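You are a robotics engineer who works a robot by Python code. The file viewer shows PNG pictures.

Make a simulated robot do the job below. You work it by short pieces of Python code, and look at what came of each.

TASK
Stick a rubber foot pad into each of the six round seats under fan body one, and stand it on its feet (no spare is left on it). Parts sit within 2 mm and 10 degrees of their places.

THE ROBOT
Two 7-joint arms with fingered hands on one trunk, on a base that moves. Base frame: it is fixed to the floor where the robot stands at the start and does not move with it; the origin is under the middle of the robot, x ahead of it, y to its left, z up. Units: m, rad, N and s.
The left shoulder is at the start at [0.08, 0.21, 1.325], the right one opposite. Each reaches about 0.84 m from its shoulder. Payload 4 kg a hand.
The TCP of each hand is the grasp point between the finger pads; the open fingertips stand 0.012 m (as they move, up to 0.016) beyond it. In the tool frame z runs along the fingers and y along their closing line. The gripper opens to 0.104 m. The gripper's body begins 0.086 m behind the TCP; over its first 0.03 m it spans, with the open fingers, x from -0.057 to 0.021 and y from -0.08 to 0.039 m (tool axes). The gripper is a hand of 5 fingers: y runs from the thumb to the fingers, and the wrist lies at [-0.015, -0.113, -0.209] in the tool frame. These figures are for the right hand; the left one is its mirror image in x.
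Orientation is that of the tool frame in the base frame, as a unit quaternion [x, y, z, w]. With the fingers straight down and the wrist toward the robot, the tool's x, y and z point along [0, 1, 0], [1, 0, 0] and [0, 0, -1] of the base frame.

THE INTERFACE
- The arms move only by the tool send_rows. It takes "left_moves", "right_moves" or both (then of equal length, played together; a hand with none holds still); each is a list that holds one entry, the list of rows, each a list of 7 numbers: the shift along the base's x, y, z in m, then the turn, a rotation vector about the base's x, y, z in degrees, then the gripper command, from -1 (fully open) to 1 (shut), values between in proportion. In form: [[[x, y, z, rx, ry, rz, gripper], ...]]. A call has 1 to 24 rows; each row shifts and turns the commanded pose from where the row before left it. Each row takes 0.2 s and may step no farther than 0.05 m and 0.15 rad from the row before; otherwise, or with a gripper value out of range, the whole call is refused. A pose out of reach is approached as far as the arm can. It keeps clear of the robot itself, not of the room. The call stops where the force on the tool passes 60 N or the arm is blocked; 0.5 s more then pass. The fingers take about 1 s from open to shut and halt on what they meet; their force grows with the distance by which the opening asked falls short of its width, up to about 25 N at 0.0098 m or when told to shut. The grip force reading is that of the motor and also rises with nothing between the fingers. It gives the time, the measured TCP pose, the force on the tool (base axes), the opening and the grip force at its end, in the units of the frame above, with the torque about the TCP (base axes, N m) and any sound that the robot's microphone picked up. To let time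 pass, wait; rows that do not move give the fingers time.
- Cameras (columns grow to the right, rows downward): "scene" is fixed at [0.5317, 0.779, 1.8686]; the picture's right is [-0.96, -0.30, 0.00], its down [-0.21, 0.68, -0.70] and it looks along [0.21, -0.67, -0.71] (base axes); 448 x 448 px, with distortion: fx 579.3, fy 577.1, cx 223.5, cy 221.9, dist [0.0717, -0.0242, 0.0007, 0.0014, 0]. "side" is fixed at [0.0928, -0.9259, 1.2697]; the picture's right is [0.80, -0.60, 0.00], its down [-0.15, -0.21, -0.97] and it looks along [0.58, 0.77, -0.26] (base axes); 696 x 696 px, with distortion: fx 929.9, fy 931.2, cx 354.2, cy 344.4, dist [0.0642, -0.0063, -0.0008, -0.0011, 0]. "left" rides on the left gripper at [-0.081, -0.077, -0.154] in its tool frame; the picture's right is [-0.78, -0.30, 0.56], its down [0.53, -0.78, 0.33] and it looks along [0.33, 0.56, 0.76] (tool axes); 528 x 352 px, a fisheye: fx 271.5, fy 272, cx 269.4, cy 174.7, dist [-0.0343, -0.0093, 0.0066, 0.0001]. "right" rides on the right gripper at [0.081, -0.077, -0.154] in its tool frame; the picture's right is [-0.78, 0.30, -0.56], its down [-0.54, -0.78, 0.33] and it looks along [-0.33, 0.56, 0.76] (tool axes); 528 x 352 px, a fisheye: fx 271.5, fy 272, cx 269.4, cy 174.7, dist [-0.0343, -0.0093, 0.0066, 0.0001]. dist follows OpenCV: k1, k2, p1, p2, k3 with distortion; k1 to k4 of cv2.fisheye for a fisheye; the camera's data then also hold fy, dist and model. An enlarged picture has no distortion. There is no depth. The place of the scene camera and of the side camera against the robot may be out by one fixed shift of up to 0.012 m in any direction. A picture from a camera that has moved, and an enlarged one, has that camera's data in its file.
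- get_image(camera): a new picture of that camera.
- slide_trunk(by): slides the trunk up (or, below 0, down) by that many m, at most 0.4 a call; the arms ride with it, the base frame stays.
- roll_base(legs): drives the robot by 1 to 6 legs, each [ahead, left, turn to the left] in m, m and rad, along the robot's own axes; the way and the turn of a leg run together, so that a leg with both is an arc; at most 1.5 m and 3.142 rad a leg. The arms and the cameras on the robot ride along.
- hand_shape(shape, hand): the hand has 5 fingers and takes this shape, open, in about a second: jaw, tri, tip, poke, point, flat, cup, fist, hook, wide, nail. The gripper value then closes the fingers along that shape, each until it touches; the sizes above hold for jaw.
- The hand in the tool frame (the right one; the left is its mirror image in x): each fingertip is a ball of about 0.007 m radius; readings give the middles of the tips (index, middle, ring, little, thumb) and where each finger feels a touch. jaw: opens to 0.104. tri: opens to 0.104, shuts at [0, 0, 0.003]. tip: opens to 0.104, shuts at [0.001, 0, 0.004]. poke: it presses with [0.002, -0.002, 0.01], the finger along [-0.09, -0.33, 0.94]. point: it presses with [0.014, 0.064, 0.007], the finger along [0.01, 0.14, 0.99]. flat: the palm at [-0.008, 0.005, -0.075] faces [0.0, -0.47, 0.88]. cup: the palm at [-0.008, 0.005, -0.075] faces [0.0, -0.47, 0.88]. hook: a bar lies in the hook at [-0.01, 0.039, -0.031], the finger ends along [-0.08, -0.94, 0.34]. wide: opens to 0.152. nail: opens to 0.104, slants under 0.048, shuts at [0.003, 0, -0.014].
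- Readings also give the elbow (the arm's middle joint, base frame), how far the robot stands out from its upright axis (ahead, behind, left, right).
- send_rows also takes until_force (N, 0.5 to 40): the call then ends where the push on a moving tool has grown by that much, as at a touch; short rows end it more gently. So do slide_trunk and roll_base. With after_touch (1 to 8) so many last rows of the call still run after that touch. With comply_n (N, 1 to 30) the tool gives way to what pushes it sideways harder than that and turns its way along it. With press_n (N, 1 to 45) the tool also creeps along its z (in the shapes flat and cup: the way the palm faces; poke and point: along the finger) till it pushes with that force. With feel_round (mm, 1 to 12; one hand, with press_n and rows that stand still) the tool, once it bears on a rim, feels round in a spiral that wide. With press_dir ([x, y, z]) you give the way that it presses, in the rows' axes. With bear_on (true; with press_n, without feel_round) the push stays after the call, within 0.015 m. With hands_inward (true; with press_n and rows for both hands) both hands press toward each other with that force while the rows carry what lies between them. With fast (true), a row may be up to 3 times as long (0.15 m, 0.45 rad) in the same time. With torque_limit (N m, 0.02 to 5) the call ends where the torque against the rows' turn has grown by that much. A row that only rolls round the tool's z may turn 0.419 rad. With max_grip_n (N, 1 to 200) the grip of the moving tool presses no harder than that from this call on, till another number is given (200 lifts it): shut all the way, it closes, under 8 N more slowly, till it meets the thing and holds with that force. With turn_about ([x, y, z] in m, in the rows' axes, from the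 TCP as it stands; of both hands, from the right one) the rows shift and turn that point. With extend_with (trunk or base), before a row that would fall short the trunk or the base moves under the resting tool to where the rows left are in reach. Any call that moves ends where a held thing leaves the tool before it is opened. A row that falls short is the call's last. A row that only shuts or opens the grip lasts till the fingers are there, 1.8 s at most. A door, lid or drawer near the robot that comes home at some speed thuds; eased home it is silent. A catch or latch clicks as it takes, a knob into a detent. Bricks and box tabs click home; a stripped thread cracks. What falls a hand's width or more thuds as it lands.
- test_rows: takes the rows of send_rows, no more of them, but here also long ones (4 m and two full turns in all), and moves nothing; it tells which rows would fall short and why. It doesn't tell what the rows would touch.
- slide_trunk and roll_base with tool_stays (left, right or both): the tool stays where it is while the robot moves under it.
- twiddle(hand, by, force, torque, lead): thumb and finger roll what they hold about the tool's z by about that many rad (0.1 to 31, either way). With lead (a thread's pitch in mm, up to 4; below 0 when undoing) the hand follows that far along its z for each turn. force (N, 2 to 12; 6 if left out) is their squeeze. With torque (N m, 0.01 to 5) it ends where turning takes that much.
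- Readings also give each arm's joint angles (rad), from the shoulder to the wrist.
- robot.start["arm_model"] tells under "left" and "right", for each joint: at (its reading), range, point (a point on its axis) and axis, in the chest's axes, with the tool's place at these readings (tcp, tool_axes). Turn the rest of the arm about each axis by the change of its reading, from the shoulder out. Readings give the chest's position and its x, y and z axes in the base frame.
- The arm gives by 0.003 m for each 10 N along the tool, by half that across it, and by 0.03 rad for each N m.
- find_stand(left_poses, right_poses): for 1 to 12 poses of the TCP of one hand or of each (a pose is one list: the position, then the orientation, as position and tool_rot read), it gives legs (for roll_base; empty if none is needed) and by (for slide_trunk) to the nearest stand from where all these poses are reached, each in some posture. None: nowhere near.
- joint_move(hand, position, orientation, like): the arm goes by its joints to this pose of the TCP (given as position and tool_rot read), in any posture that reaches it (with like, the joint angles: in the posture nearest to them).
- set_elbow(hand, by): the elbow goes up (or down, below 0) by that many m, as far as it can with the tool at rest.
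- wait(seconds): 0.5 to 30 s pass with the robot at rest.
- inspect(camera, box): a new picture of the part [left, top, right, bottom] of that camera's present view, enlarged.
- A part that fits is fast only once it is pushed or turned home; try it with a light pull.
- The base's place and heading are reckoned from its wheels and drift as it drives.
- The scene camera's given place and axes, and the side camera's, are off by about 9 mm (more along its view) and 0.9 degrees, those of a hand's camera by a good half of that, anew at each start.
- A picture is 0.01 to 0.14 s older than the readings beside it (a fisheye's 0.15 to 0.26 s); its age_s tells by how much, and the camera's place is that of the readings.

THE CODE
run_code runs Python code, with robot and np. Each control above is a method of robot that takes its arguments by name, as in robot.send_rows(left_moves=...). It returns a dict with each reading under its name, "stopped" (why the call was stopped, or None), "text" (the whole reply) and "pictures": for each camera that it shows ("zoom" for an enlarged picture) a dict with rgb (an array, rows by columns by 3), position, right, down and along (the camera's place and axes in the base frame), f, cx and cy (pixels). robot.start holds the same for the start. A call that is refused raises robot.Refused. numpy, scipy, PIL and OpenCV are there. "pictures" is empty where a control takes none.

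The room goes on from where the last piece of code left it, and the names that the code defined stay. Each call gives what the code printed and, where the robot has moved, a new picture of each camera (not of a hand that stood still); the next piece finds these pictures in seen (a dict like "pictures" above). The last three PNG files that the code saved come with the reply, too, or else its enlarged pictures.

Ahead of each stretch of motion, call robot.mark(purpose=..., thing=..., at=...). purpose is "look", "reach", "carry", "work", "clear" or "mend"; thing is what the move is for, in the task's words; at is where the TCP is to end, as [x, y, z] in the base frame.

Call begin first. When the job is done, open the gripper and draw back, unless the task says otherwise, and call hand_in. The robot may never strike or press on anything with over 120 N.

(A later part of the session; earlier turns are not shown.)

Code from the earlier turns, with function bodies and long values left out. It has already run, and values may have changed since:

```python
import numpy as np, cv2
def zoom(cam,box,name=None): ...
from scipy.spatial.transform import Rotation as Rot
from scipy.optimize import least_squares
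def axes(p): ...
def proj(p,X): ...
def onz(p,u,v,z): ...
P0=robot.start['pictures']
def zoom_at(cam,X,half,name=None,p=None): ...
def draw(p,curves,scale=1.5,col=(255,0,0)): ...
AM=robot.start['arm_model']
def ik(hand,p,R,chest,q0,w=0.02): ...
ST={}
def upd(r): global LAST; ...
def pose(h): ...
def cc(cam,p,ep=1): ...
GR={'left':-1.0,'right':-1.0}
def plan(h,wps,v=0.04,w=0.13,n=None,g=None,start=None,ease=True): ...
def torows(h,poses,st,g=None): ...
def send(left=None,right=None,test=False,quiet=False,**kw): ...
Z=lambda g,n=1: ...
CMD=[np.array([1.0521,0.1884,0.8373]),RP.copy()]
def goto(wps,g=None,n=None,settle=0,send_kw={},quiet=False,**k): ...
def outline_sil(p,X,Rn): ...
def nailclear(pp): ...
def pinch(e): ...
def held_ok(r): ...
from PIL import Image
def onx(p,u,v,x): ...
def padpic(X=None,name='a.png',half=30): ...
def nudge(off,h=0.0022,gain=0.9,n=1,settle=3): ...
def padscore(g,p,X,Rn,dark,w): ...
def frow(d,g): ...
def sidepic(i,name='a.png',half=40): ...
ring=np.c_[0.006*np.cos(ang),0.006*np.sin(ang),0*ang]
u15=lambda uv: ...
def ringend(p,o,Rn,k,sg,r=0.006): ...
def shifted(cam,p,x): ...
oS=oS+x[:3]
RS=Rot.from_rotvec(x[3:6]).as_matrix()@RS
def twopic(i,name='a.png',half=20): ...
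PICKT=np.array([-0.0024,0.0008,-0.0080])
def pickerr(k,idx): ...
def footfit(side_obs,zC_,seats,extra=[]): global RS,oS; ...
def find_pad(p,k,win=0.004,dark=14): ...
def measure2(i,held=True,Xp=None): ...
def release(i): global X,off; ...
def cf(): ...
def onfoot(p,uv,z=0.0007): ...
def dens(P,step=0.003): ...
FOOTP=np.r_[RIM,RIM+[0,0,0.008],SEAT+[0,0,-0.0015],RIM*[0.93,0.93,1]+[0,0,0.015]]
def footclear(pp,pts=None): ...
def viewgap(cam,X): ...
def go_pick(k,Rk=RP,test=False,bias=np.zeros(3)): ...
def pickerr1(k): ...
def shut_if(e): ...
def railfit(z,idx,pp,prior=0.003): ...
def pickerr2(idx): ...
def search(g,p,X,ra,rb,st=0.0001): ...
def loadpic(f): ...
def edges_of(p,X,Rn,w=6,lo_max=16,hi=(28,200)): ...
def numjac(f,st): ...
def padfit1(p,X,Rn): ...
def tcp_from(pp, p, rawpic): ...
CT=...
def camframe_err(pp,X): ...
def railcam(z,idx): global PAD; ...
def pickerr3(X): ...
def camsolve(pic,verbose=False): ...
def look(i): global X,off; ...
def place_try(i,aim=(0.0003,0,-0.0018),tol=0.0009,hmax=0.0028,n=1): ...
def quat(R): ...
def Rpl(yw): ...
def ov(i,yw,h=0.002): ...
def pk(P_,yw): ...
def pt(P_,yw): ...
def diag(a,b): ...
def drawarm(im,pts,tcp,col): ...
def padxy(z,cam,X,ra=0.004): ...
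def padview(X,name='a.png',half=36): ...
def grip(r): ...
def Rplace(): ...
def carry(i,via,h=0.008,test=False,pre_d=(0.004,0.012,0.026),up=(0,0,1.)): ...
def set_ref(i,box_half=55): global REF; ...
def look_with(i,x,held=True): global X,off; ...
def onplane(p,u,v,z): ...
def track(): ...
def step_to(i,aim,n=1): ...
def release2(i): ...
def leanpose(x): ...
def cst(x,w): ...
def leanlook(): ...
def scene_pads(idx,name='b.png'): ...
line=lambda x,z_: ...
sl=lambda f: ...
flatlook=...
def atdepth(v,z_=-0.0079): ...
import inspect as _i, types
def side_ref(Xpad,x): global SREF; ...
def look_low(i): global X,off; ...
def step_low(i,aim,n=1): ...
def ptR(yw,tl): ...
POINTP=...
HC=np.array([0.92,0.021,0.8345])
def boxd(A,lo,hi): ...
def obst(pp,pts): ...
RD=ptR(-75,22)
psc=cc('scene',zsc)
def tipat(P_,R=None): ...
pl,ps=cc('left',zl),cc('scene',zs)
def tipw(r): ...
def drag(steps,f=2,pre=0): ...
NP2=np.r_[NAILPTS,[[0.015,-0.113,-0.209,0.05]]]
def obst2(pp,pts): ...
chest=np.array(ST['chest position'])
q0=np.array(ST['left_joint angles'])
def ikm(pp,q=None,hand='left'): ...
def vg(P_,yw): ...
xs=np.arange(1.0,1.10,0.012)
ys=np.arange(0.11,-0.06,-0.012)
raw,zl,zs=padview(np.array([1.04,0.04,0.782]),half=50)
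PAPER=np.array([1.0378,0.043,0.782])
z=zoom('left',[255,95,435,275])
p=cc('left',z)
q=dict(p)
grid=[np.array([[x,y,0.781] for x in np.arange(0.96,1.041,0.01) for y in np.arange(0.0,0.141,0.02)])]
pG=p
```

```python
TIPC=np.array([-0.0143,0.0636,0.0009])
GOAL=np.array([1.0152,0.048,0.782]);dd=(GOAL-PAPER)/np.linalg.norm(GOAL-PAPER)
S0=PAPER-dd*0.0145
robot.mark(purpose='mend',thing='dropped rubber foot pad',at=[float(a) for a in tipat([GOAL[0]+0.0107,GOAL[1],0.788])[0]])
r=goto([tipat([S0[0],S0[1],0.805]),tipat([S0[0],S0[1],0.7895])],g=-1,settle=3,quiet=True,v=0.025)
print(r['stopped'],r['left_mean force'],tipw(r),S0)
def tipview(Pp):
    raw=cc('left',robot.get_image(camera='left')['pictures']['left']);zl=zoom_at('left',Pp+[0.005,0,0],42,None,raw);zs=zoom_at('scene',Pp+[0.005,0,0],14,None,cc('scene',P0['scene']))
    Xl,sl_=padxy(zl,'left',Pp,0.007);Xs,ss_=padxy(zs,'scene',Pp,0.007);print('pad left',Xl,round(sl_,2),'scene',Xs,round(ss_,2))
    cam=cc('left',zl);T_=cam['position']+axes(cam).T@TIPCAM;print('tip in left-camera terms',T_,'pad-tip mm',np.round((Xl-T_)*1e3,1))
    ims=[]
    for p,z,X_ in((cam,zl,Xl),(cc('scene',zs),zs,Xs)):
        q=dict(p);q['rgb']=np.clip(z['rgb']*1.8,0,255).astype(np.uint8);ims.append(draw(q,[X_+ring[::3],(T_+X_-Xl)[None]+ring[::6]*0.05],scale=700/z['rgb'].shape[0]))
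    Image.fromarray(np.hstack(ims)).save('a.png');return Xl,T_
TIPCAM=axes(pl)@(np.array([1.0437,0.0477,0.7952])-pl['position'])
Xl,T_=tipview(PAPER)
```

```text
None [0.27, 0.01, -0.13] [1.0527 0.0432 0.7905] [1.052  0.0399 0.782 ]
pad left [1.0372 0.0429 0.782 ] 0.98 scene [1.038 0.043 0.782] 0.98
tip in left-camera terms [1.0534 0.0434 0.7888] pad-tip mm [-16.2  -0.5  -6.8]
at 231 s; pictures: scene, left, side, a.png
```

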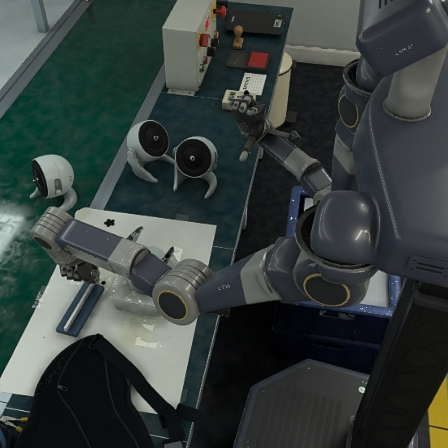

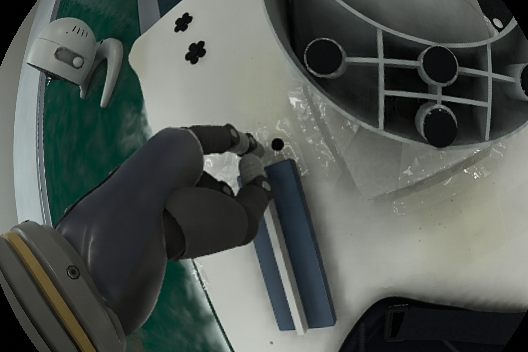

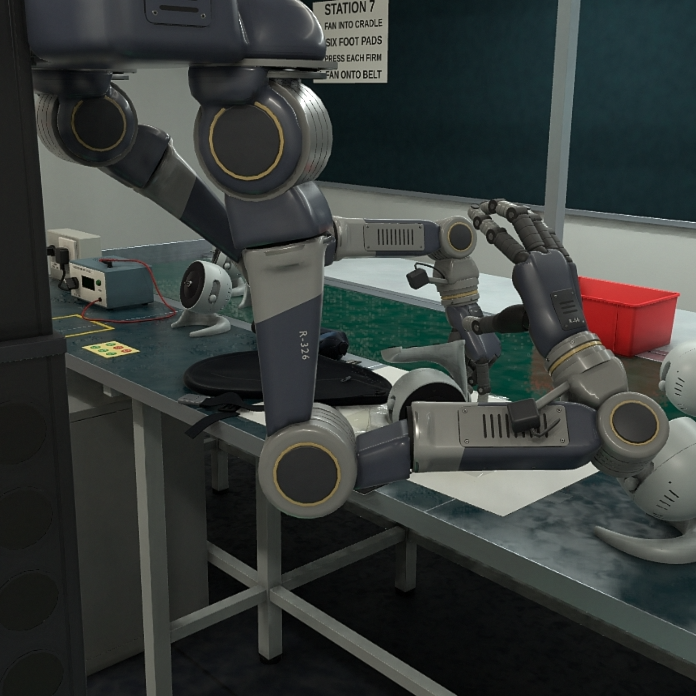

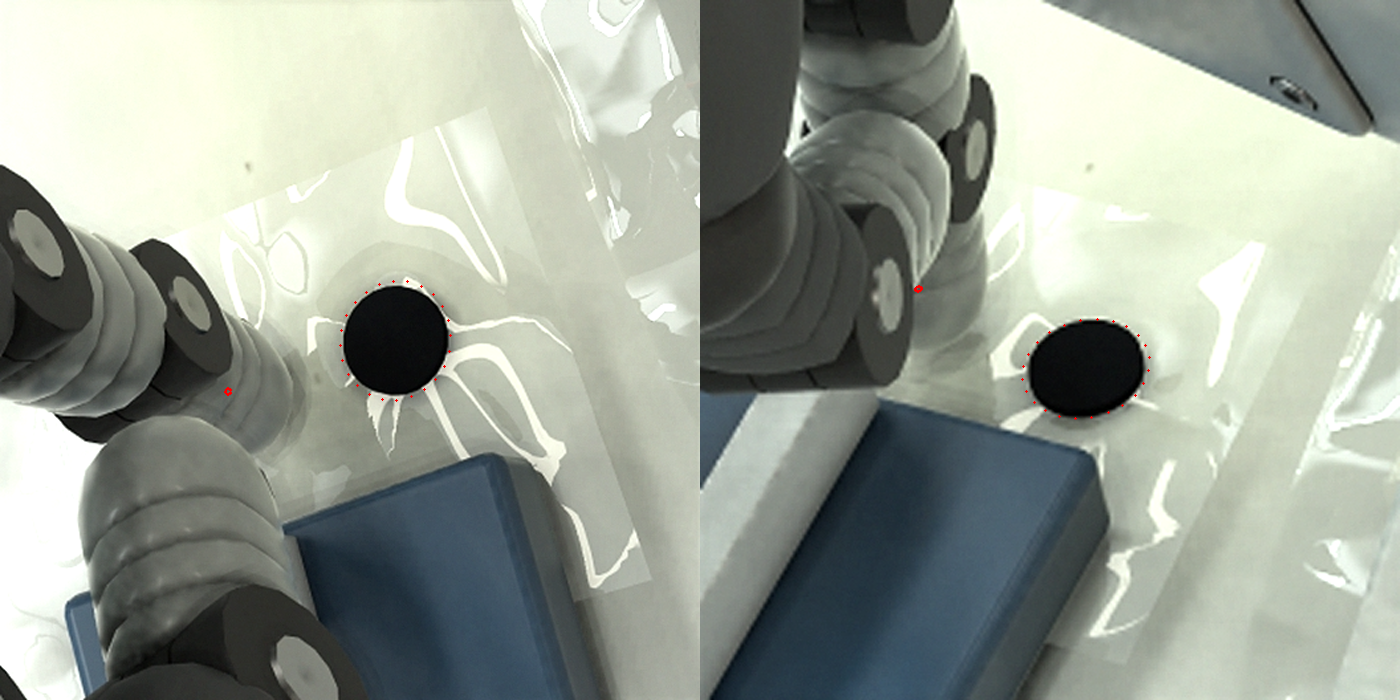

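```python
def push(steps,pre=0,f=1):
    rows=Z(-1,pre)+[[float(a),float(b),0,0,0,0,-1] for a,b in steps]+Z(-1,2)
    r=send(left=rows,press_n=f,press_dir=[0,0,-1],quiet=True);print(r['stopped'],r.get('left_mean force'),r.get('left_touch'),tipw(r));return r
r=goto([(CMD[0]+[-0.002,-0.0032,-0.0015],RD)],g=-1,n=1,quiet=True)
r=push([dd[:2]*0.0035]+[dd[:2]*0.006]*2,pre=3)
Xl,T_=tipview(PAPER+dd*0.012)
```

```text
None [-0.34, -0.28, 1.56] [[-0.0117, 0.069, 0.0046], None, None, None, None] [1.033  0.0432 0.7866]
pad left [1.0251 0.0457 0.782 ] 0.86 scene [1.0265 0.0469 0.782 ] 0.92
tip in left-camera terms [1.0354 0.0418 0.785 ] pad-tip mm [-10.3   3.8  -3. ]
at 233 s; pictures: scene, left, side, a.png
```

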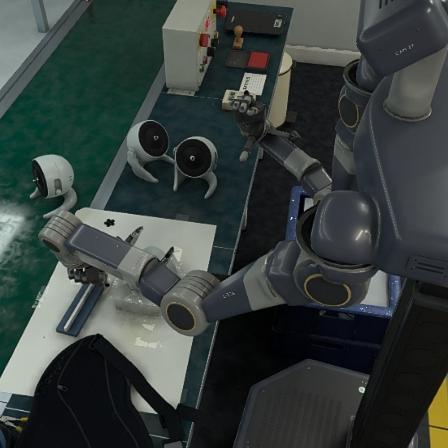

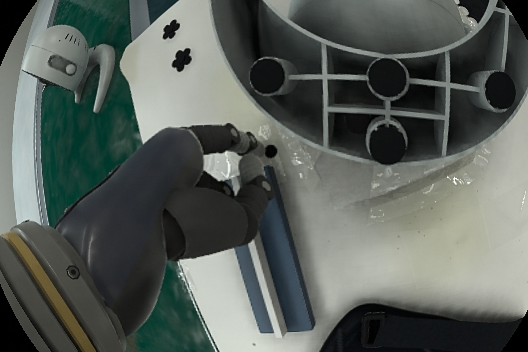

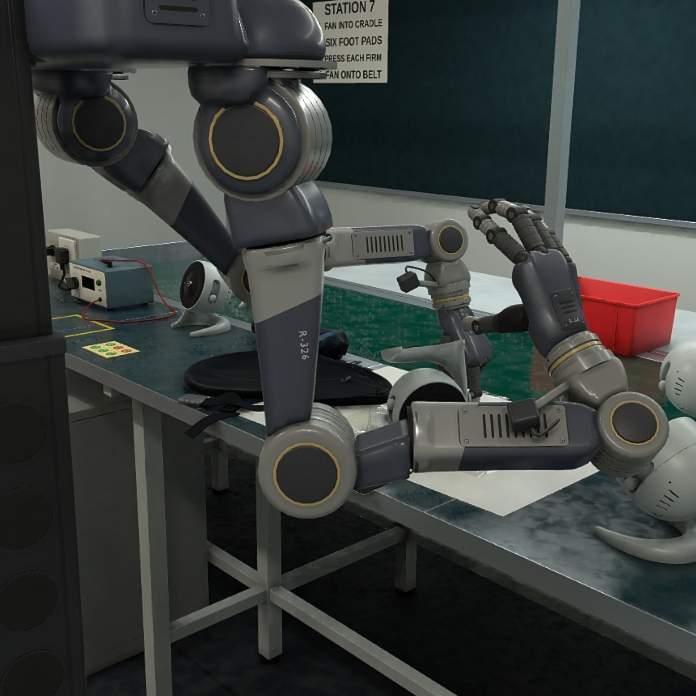

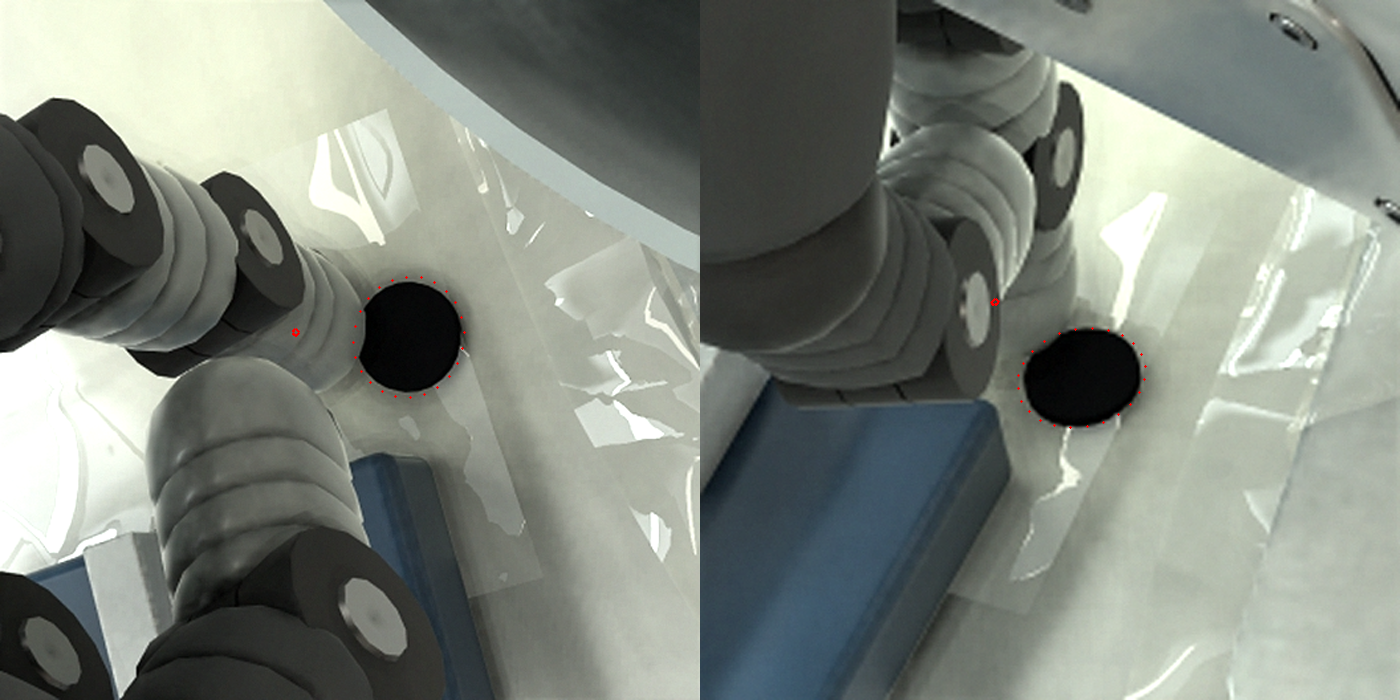

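```python
r=push([(-0.003,0.0022),(-0.0045,0.002),(-0.0035,0.0012)])
Xl,T_=tipview(np.array([1.0155,0.051,0.782]))
```

```text
None [0.03, 0.34, 1.99] [[-0.0095, 0.0686, 0.0049], None, None, None, None] [1.0238 0.0475 0.7872]
pad left [1.0168 0.0499 0.782 ] 0.8 scene [1.0178 0.0512 0.782 ] 0.82
tip in left-camera terms [1.0243 0.0469 0.786 ] pad-tip mm [-7.5  3.  -4. ]
at 235 s; pictures: scene, left, side, a.png
```

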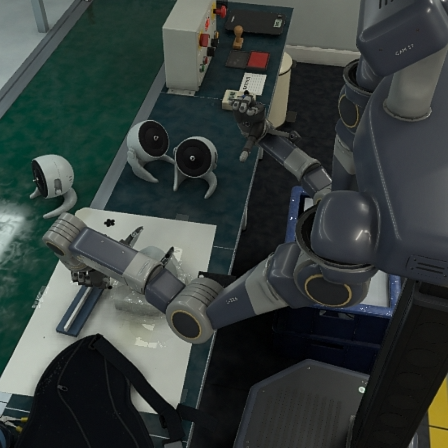

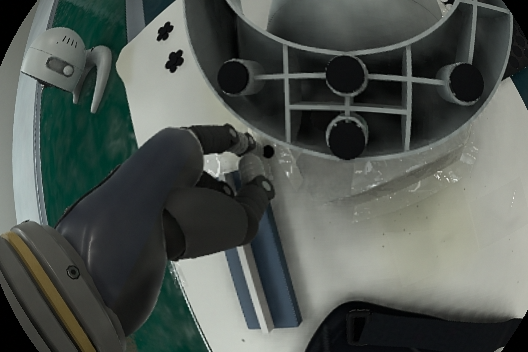

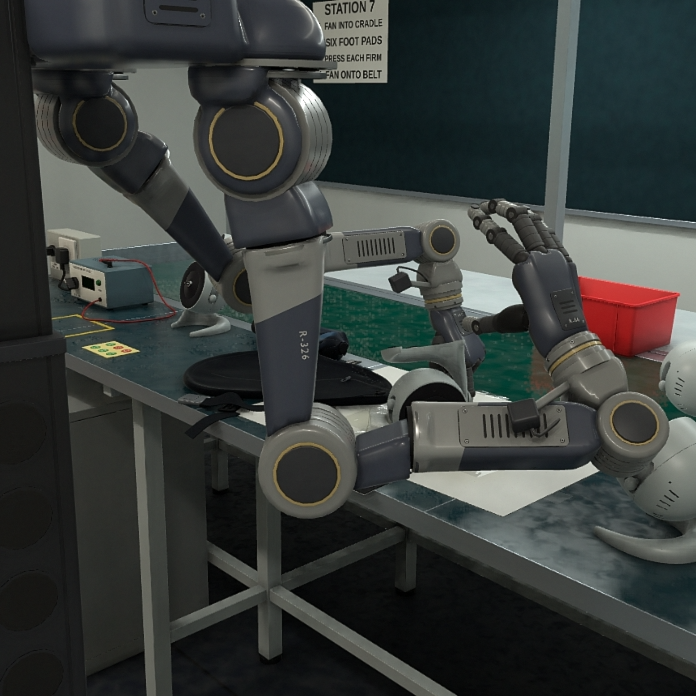

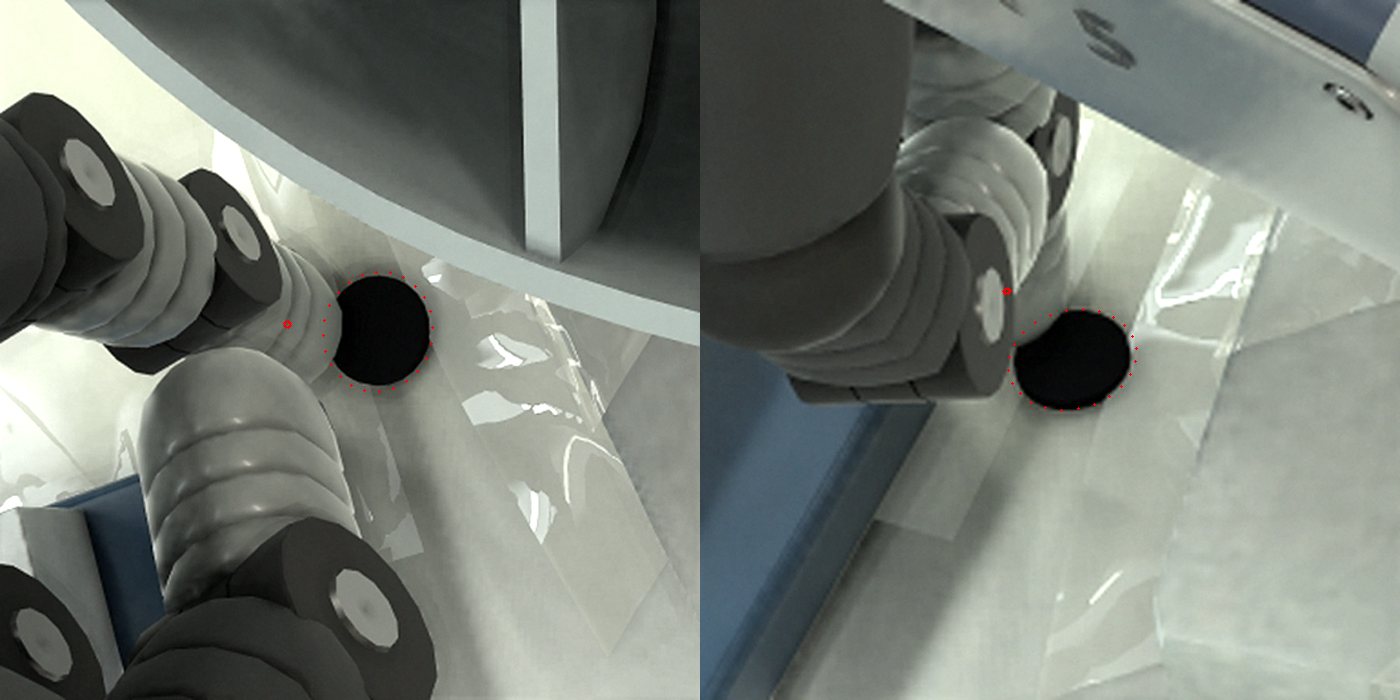

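```python
r=send(left=[[-0.003,0.0008,0,0,0,0,-1],[-0.003,0.0005,0,0,0,0,-1]]+Z(-1,1),quiet=True);print(r['left_wrist_force'],tipw(r))
CMD[0],CMD[1]=pose('left')[0],RD
PAPER=np.array([1.013,0.0525,0.782])
YP=-80
tP,RP2=pk(PAPER,YP);hov=tP+[0.004,0,0.075]
print(CMD[0],tP)
mid=Rot.from_rotvec(0.35*Rot.from_matrix(RP2@RD.T).as_rotvec()).as_matrix()@RD
wps=[(CMD[0]+[0.001,0,0.008],RD),(CMD[0]+[0.002,-0.012,0.04],mid),(hov,RP2)]
poses,_=plan('left',wps,start=tuple(CMD),v=0.025,w=0.1)
for q in poses: print({k:int(v*1e3) for k,v in obst2(q,POINTP).items()})
Xl,T_=tipview(PAPER)
```

```text
[-0.8, 0.4, 0.7] [1.0147 0.051  0.7877]
[1.0136 0.1104 0.8113] [1.0151 0.0522 0.7746]
{'foot': 34, 'head': 35, 'cradle': 24, 'base': 7, 'rail': 26, 'bag': 68}
{'foot': 28, 'head': 33, 'cradle': 25, 'base': 26, 'rail': 32, 'bag': 83}
{'foot': 26, 'head': 32, 'cradle': 29, 'base': 42, 'rail': 44, 'bag': 91}
{'foot': 25, 'head': 33, 'cradle': 31, 'base': 55, 'rail': 56, 'bag': 97}
{'foot': 25, 'head': 36, 'cradle': 33, 'base': 69, 'rail': 63, 'bag': 107}
{'foot': 26, 'head': 39, 'cradle': 34, 'base': 68, 'rail': 62, 'bag': 113}
pad left [1.0068 0.0542 0.782 ] 0.51 scene [1.0091 0.0544 0.782 ] 0.74
tip in left-camera terms [1.0161 0.0505 0.786 ] pad-tip mm [-9.3  3.7 -4. ]
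at 235 s; pictures: scene, left, side, a.png
```

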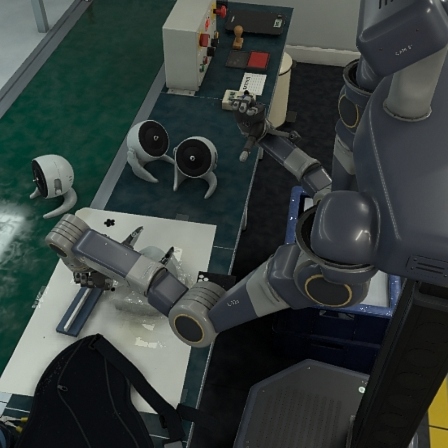

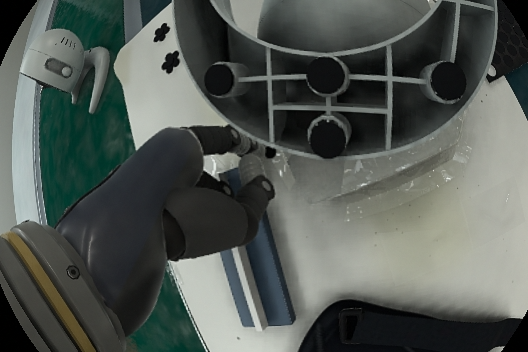

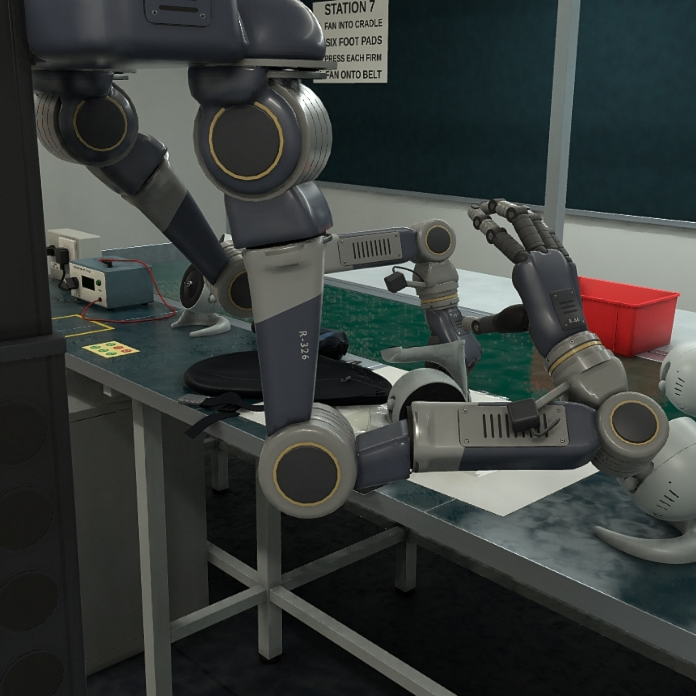

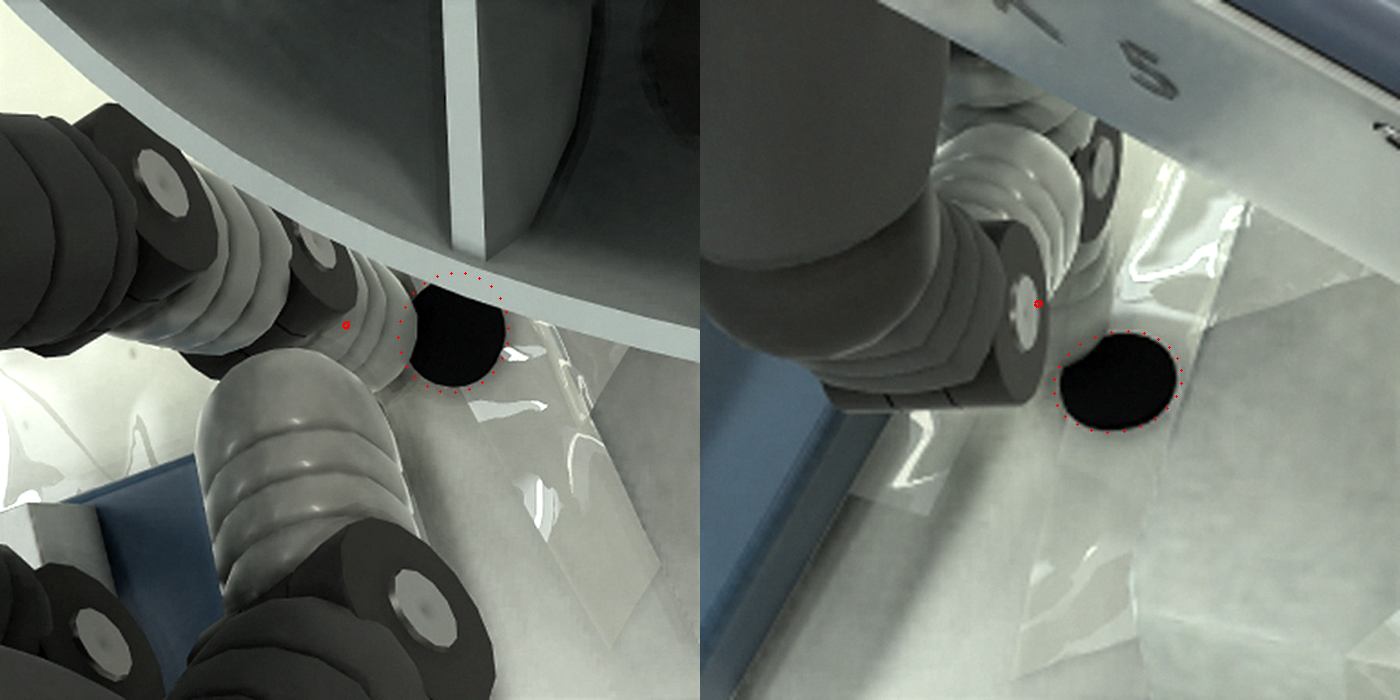

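```python
PAPER=np.array([1.0088,0.0545,0.782])
s=least_squares(lambda X_:np.r_[proj(pG,X_)[0]-np.array([510,628])/2,proj(psc,X_)[0]-np.array([420,548])/2.2],[0.98,0.1,0.81]);print('top corner',s.x,s.fun)
zc=s.x[2]
z=zoom('scene',[95,262,135,312]);p=cc('scene',z);q=dict(p);q['rgb']=np.clip(z['rgb']*1.4,0,255).astype(np.uint8)
Image.fromarray(draw(q,[np.array([[x,y,zc] for x in np.arange(0.97,1.011,0.01) for y in np.arange(0.0,0.121,0.02)])],scale=2.2)).save('a.png');pS=p
for u,v in[(335,335),(385,420),(435,508),(487,605)]: print(onz(pG,u/2,v/2,zc),onz(pG,u/2,v/2,0.781))
```

```text
top corner [0.9782 0.1034 0.8219] [ 0.0067 -0.0058 -0.0201 -0.0003]
[0.9911 0.0479 0.8219] [0.9981 0.0407 0.781 ]
[0.9873 0.0646 0.8219] [0.9937 0.0605 0.781 ]
[0.9838 0.0813 0.8219] [0.9895 0.0802 0.781 ]
[0.9805 0.0989 0.8219] [0.9857 0.1011 0.781 ]
at 235 s; pictures: a.png
```

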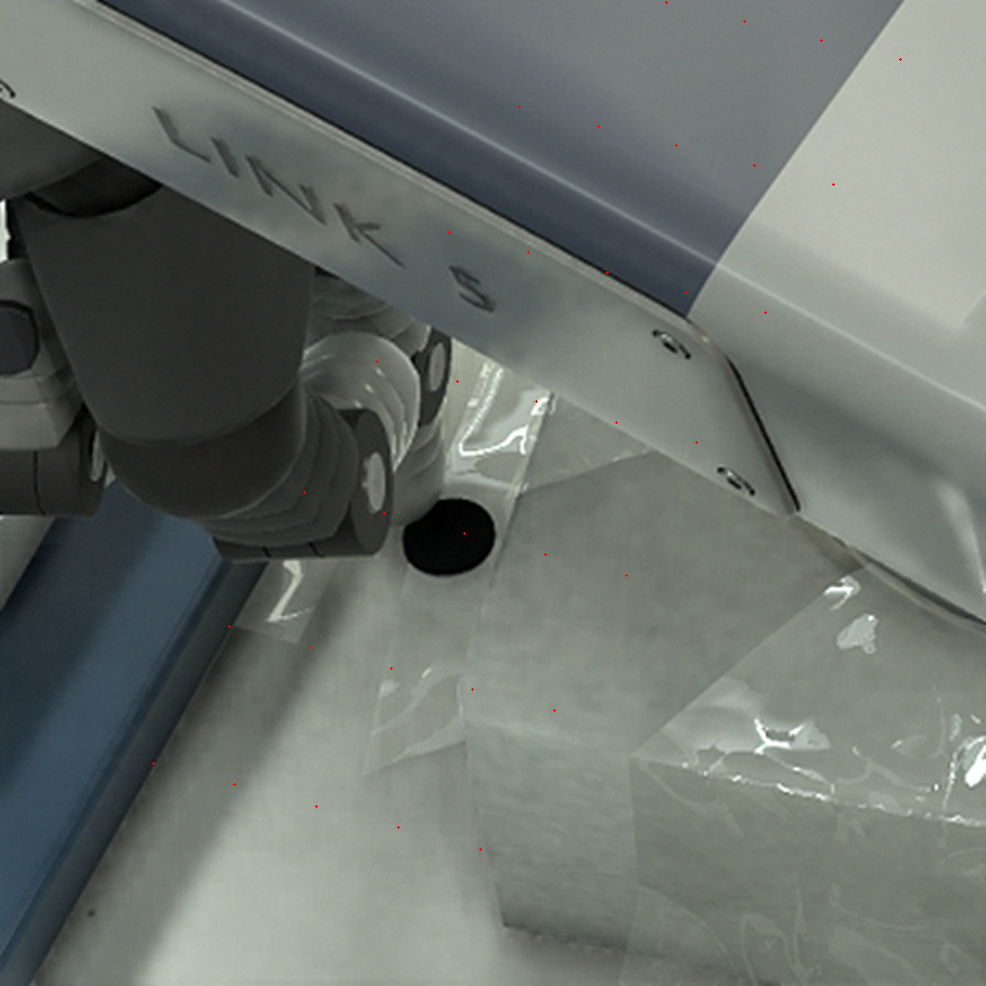

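```python
def obst2(pp,pts):
    A=pp[0]+pts[:,:3]@pp[1].T;r=pts[:,3]
    CR=np.array([[0.9795,0.1035],[0.87,0.093],[0.84,0.02],[0.88,-0.06],[1.009,-0.043]],np.float32)
    dc=np.array([max(0,-cv2.pointPolygonTest(CR*1000,(float(a[0]*1e3),float(a[1]*1e3)),True))/1e3 for a in A])
    return dict(foot=footclear(pp,pts).min(),head=(np.linalg.norm(A-HC,axis=1)-0.056-r).min(),cradle=(np.hypot(dc,np.maximum(A[:,2]-0.822,0))-r).min(),
      base=(boxd(A,(1.0285,.059,.7),(1.076,.198,.793))-r).min(),rail=(boxd(A,(1.0497,.059,.7),(1.0557,.198,.805))-r).min(),bag=(boxd(A,(0.8,.195,.7),(1.05,.5,.82))-r).min())
for yw in(-78,-82,-85,-88):
    t,R=pk(PAPER,yw);print(yw,{k:int(v*1e3) for k,v in obst2((t,R),NP2).items()},viewgap(t+R@np.array([-0.081,-0.077,-0.154]),PAPER),np.round(ikm((t,R))[:2],3))
YP=-82
tP,RP2=pk(PAPER,YP);hov=tP+[0.008,0.008,0.078]
mid=Rot.from_rotvec(0.35*Rot.from_matrix(RP2@RD.T).as_rotvec()).as_matrix()@RD
wps=[(CMD[0]+[0.002,0,0.008],RD),(CMD[0]+[0.004,-0.012,0.035],mid),(hov,RP2)]
poses,_=plan('left',wps,start=tuple(CMD),v=0.025,w=0.1)
cl=[min(obst2(q,POINTP).values()) for q in poses];print(np.round(np.array(cl)*1e3))
if min(cl)>0.005:
    robot.mark(purpose='reach',thing='rubber foot pad',at=[float(a) for a in tP])
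    r=send(left=torows('left',poses,tuple(CMD),-1),quiet=True);print(r['stopped']);CMD[0],CMD[1]=poses[-1]
    r=upd(robot.hand_shape(shape='nail',hand='left'));GR['left']=-1;print(r['left_fingertips'],r['left_wrist_force'])
    raw,zl,zs=padview(PAPER,half=50);print(padxy(zl,'left',PAPER),padxy(zs,'scene',PAPER))
```

```text
-78 {'foot': 21, 'head': 32, 'cradle': 7, 'base': 8, 'rail': 3, 'bag': 83} 9.203560357974016 [0.    0.717]
-82 {'foot': 23, 'head': 34, 'cradle': 8, 'base': 8, 'rail': 5, 'bag': 83} 14.98720013791896 [0.    0.675]
-85 {'foot': 24, 'head': 32, 'cradle': 5, 'base': 9, 'rail': 6, 'bag': 83} 19.12556625056762 [0.    0.631]
-88 {'foot': 26, 'head': 30, 'cradle': 2, 'base': 9, 'rail': 8, 'bag': 83} 23.090648248802733 [0.    0.584]
[ 7. 18. 16. 17. 19. 20.]
None
[[-0.0016, 0.0592, 0.0028], [0.0089, -0.0052, -0.0487], [0.0253, -0.0084, -0.057], [0.0356, -0.0095, -0.0625], [-0.0013, -0.0561, 0.0032]] [0.0, 1.1, 1.1]
(array([1.0072, 0.0544, 0.782 ]), np.float32(0.9216524)) (array([1.0087, 0.0546, 0.782 ]), np.float32(0.7107452))
at 238 s; pictures: scene, left, side, a.png
```

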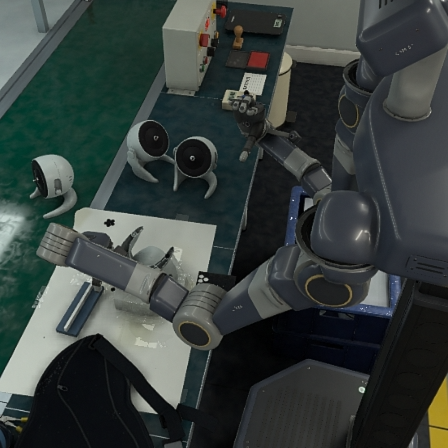

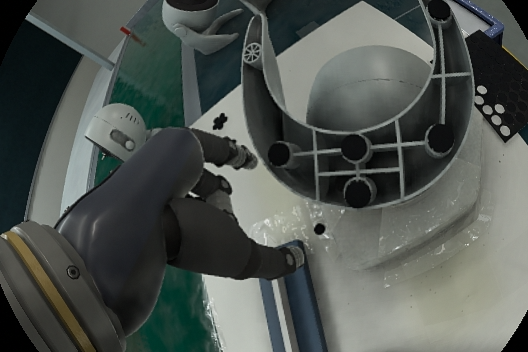

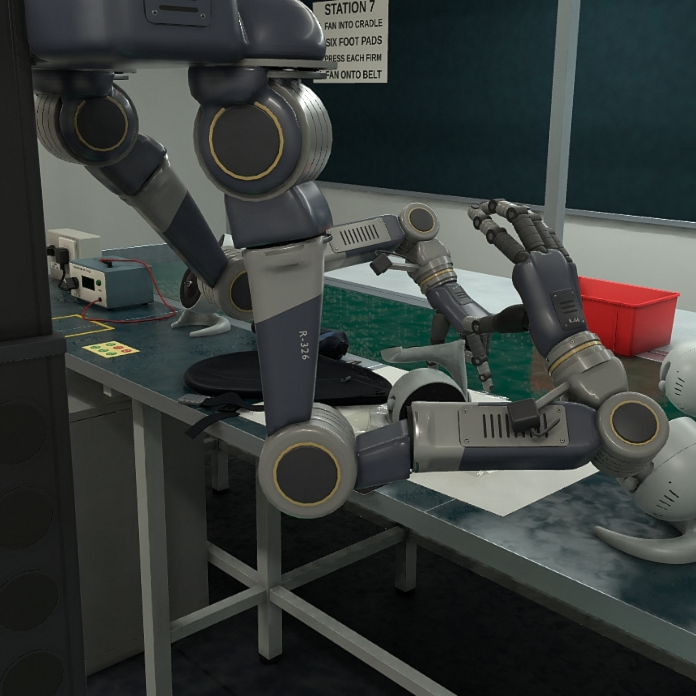

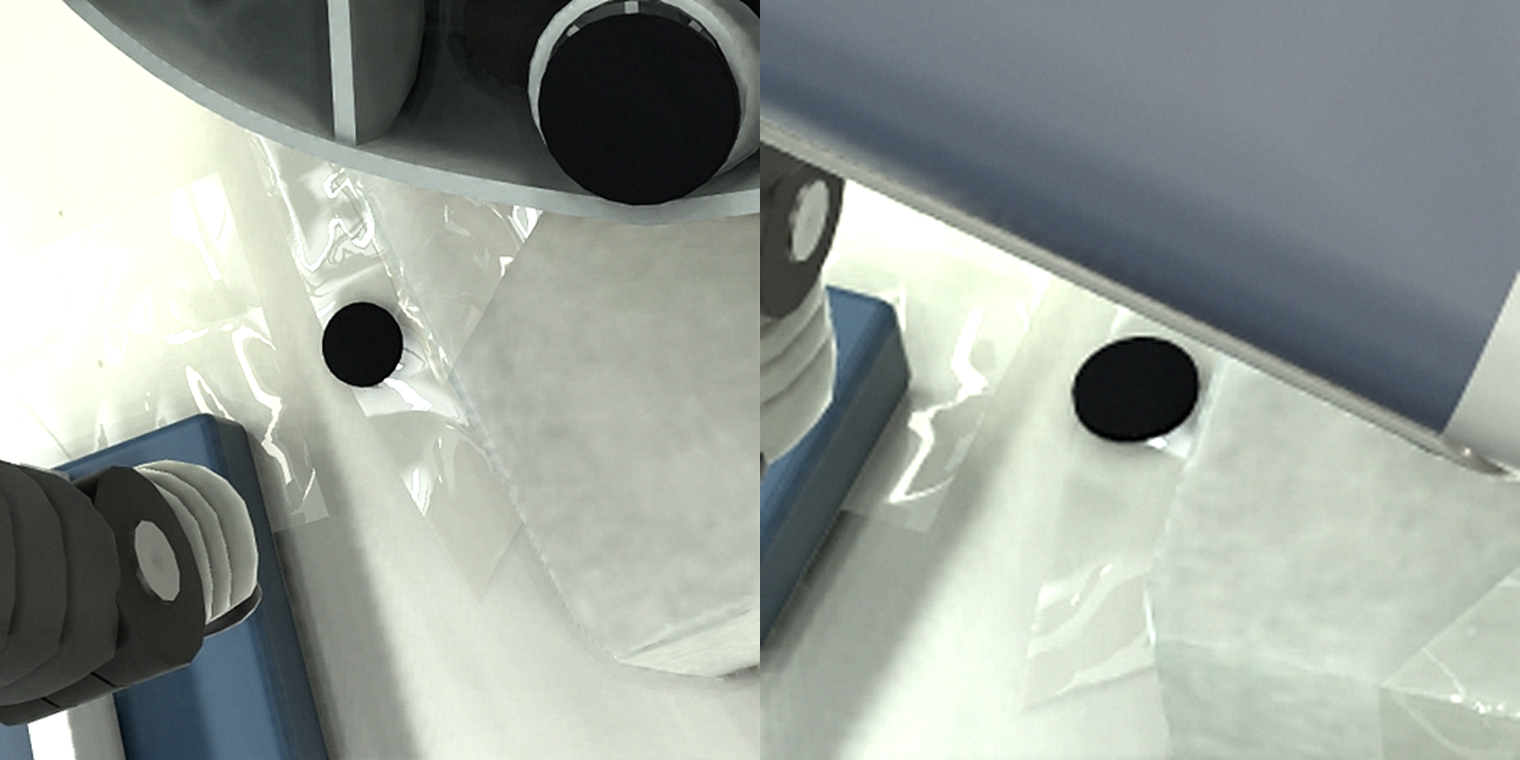

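```python
PAPER=np.array([1.0085,0.0545,0.782])
PK=np.array([-0.0003,0.0007,-0.0079])
tP=PAPER-RP2@PK
poses=[(tP+[0.008,0.007,0.074],RP2),(tP+[0.007,0.006,0.066],RP2),(tP+[0.005,0.004,0.054],RP2),(tP+[0.003,0.002,0.04],RP2),(tP+[0.001,0.0005,0.026],RP2),(tP+[0,0,0.015],RP2)]
r=send(left=torows('left',poses,tuple(CMD),0.76)+Z(0.76,3),quiet=True,max_grip_n=5);CMD[0],CMD[1]=poses[-1]
print(r['stopped'],r['left_mean force'],r['left_opening'],r['left_fingertips'],pose('left')[0]-CMD[0])
v=flatlook(PAPER)
```

```text
None [0.27, -0.1, -0.04] 0.0131 [[-0.0028, 0.0114, -0.0152], [0.0095, -0.0041, -0.0485], [0.0249, -0.0069, -0.0562], [0.0361, -0.0084, -0.0631], [-0.0027, -0.0144, -0.0163]] [ 0.0021 -0.0002 -0.0005]
score 0.22 [1.0082 0.0538 0.782 ] pad in tool [-3.   0.3  6.2]
at 240 s; pictures: scene, left, side, a.png
```

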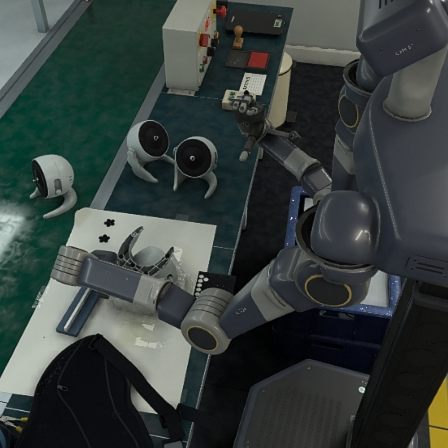

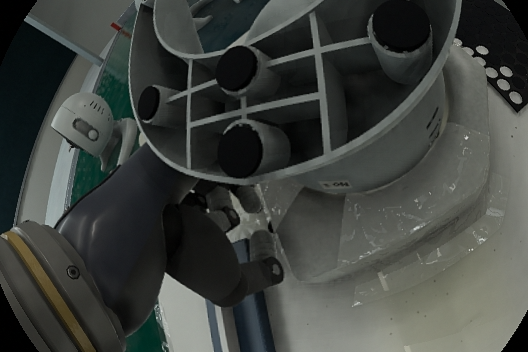

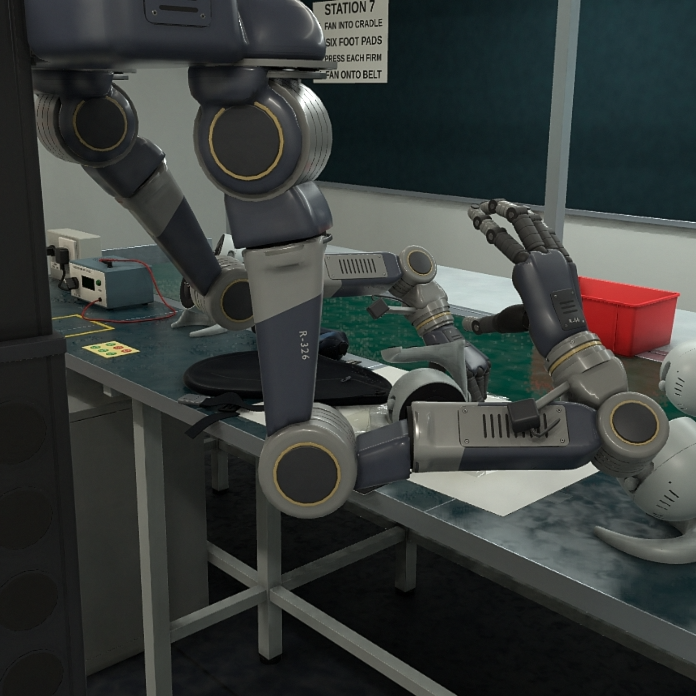

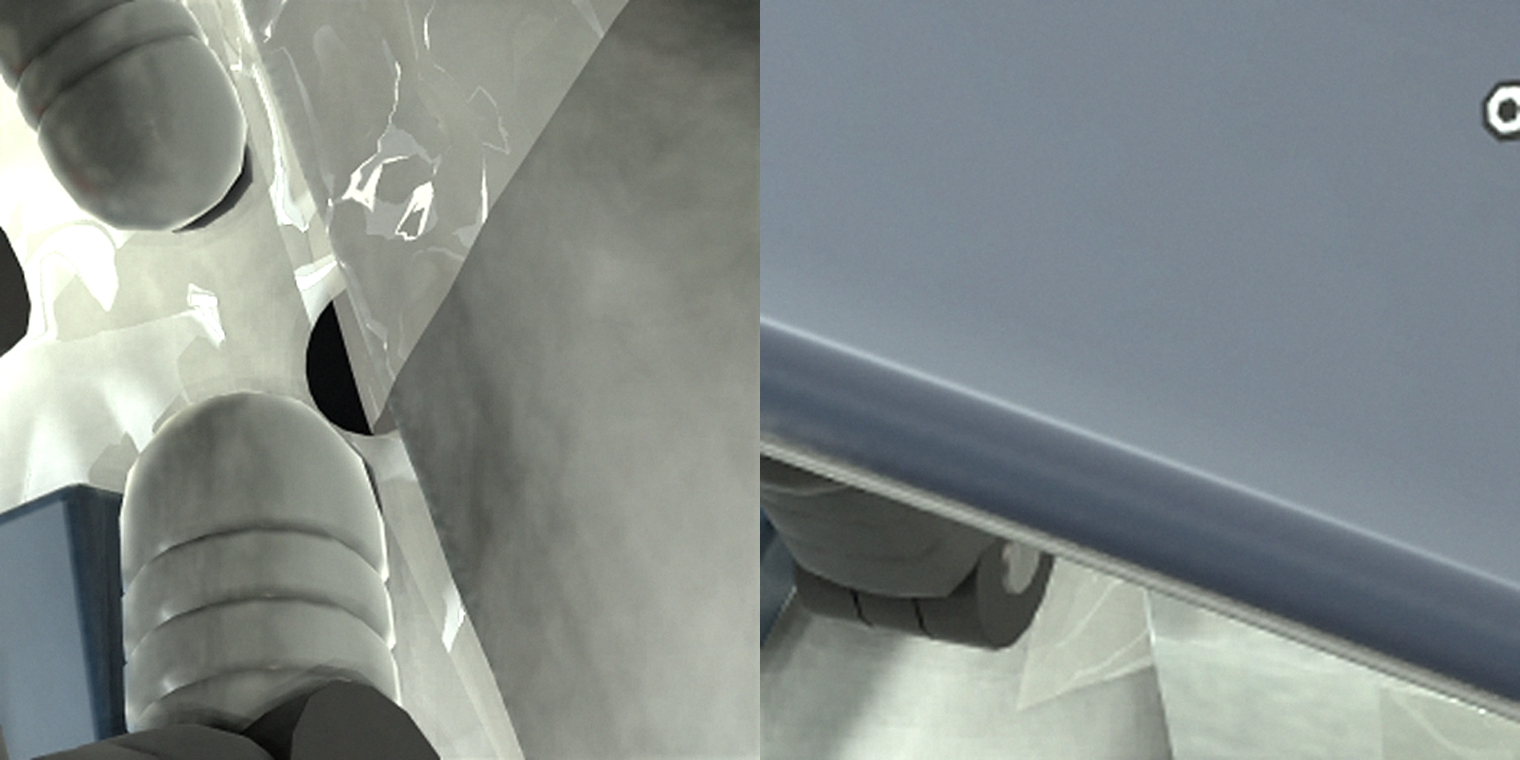

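```python
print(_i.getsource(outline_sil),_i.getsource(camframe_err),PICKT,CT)
def arclook(X_,name='a.png'):
    raw=cc('left',robot.get_image(camera='left')['pictures']['left']);z=zoom_at('left',X_,24,None,raw);p=cc('left',z)
    g=cv2.GaussianBlur(z['rgb'].astype(np.float32).max(2),(0,0),0.7);k=2
    G=cv2.resize(g,None,fx=k,fy=k,interpolation=cv2.INTER_CUBIC)
    n_,lab,st,cen=cv2.connectedComponentsWithStats((G<19).astype(np.uint8));u0=proj(p,X_)[0]*k
    j=min((np.linalg.norm(cen[j]-u0),j) for j in range(1,n_) if st[j,4]>150)[1]
    m=cv2.dilate((lab==j).astype(np.uint8),np.ones((9,9),np.uint8))&(G<45)
    C=max(cv2.findContours(m.astype(np.uint8),cv2.RETR_EXTERNAL,cv2.CHAIN_APPROX_NONE)[0],key=len)[:,0].astype(float);E=(C+.5)/k-.5
    def d_(x):
        S_=outline_sil(p,X_+[x[0],x[1],0],np.eye(3))[0].astype(np.float32);H=cv2.convexHull(S_)
        return np.array([cv2.pointPolygonTest(H,(float(a),float(b)),True) for a,b in E])
    f=lambda x:np.sum(1-np.exp(-(d_(x)-0.3)**2/2/1.0**2))
    b=min((f([a,c]),a,c) for a in np.arange(-.004,.004,.0002) for c in np.arange(-.004,.004,.0002))
    b=min((f([b[1]+a,b[2]+c]),b[1]+a,b[2]+c) for a in np.arange(-.0002,.00021,.00005) for c in np.arange(-.0002,.00021,.00005))
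    Xs=X_+[b[1],b[2],0];v=camframe_err(raw,Xs)+PICKT-[-0.0013,0.0019,0.0006]
    print('inl',round(1-b[0]/len(E),2),np.round(Xs,4),'pad in tool',np.round(v*1e3,1),'at nail depth',np.round(atdepth(v)*1e3,1))
    im=cv2.resize(np.clip(z['rgb']*2.2,0,255).astype(np.uint8),None,fx=3,fy=3,interpolation=cv2.INTER_CUBIC)
    for u,w in outline_sil(p,Xs,np.eye(3))[0][::2]: cv2.circle(im,(int((u+.5)*3),int((w+.5)*3)),1,(255,0,0),-1)
    Image.fromarray(im).save(name);return v
v=arclook(PAPER)
```

```text
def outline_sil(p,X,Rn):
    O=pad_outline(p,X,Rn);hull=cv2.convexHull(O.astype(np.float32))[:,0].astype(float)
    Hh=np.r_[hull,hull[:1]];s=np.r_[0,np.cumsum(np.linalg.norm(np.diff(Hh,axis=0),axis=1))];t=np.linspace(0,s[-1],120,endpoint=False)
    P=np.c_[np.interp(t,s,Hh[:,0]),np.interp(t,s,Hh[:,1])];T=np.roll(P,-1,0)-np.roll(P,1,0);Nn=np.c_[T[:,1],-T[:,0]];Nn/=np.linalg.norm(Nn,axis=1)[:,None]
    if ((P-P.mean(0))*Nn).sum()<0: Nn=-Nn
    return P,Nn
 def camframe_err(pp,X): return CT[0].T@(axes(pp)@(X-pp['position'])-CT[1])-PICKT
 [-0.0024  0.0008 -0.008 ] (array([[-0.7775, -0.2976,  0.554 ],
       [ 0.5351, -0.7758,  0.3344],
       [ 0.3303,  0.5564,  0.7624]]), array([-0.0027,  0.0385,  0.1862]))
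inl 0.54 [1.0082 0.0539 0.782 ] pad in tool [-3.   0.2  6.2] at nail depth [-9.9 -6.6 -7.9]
at 240 s; pictures: a.png
```

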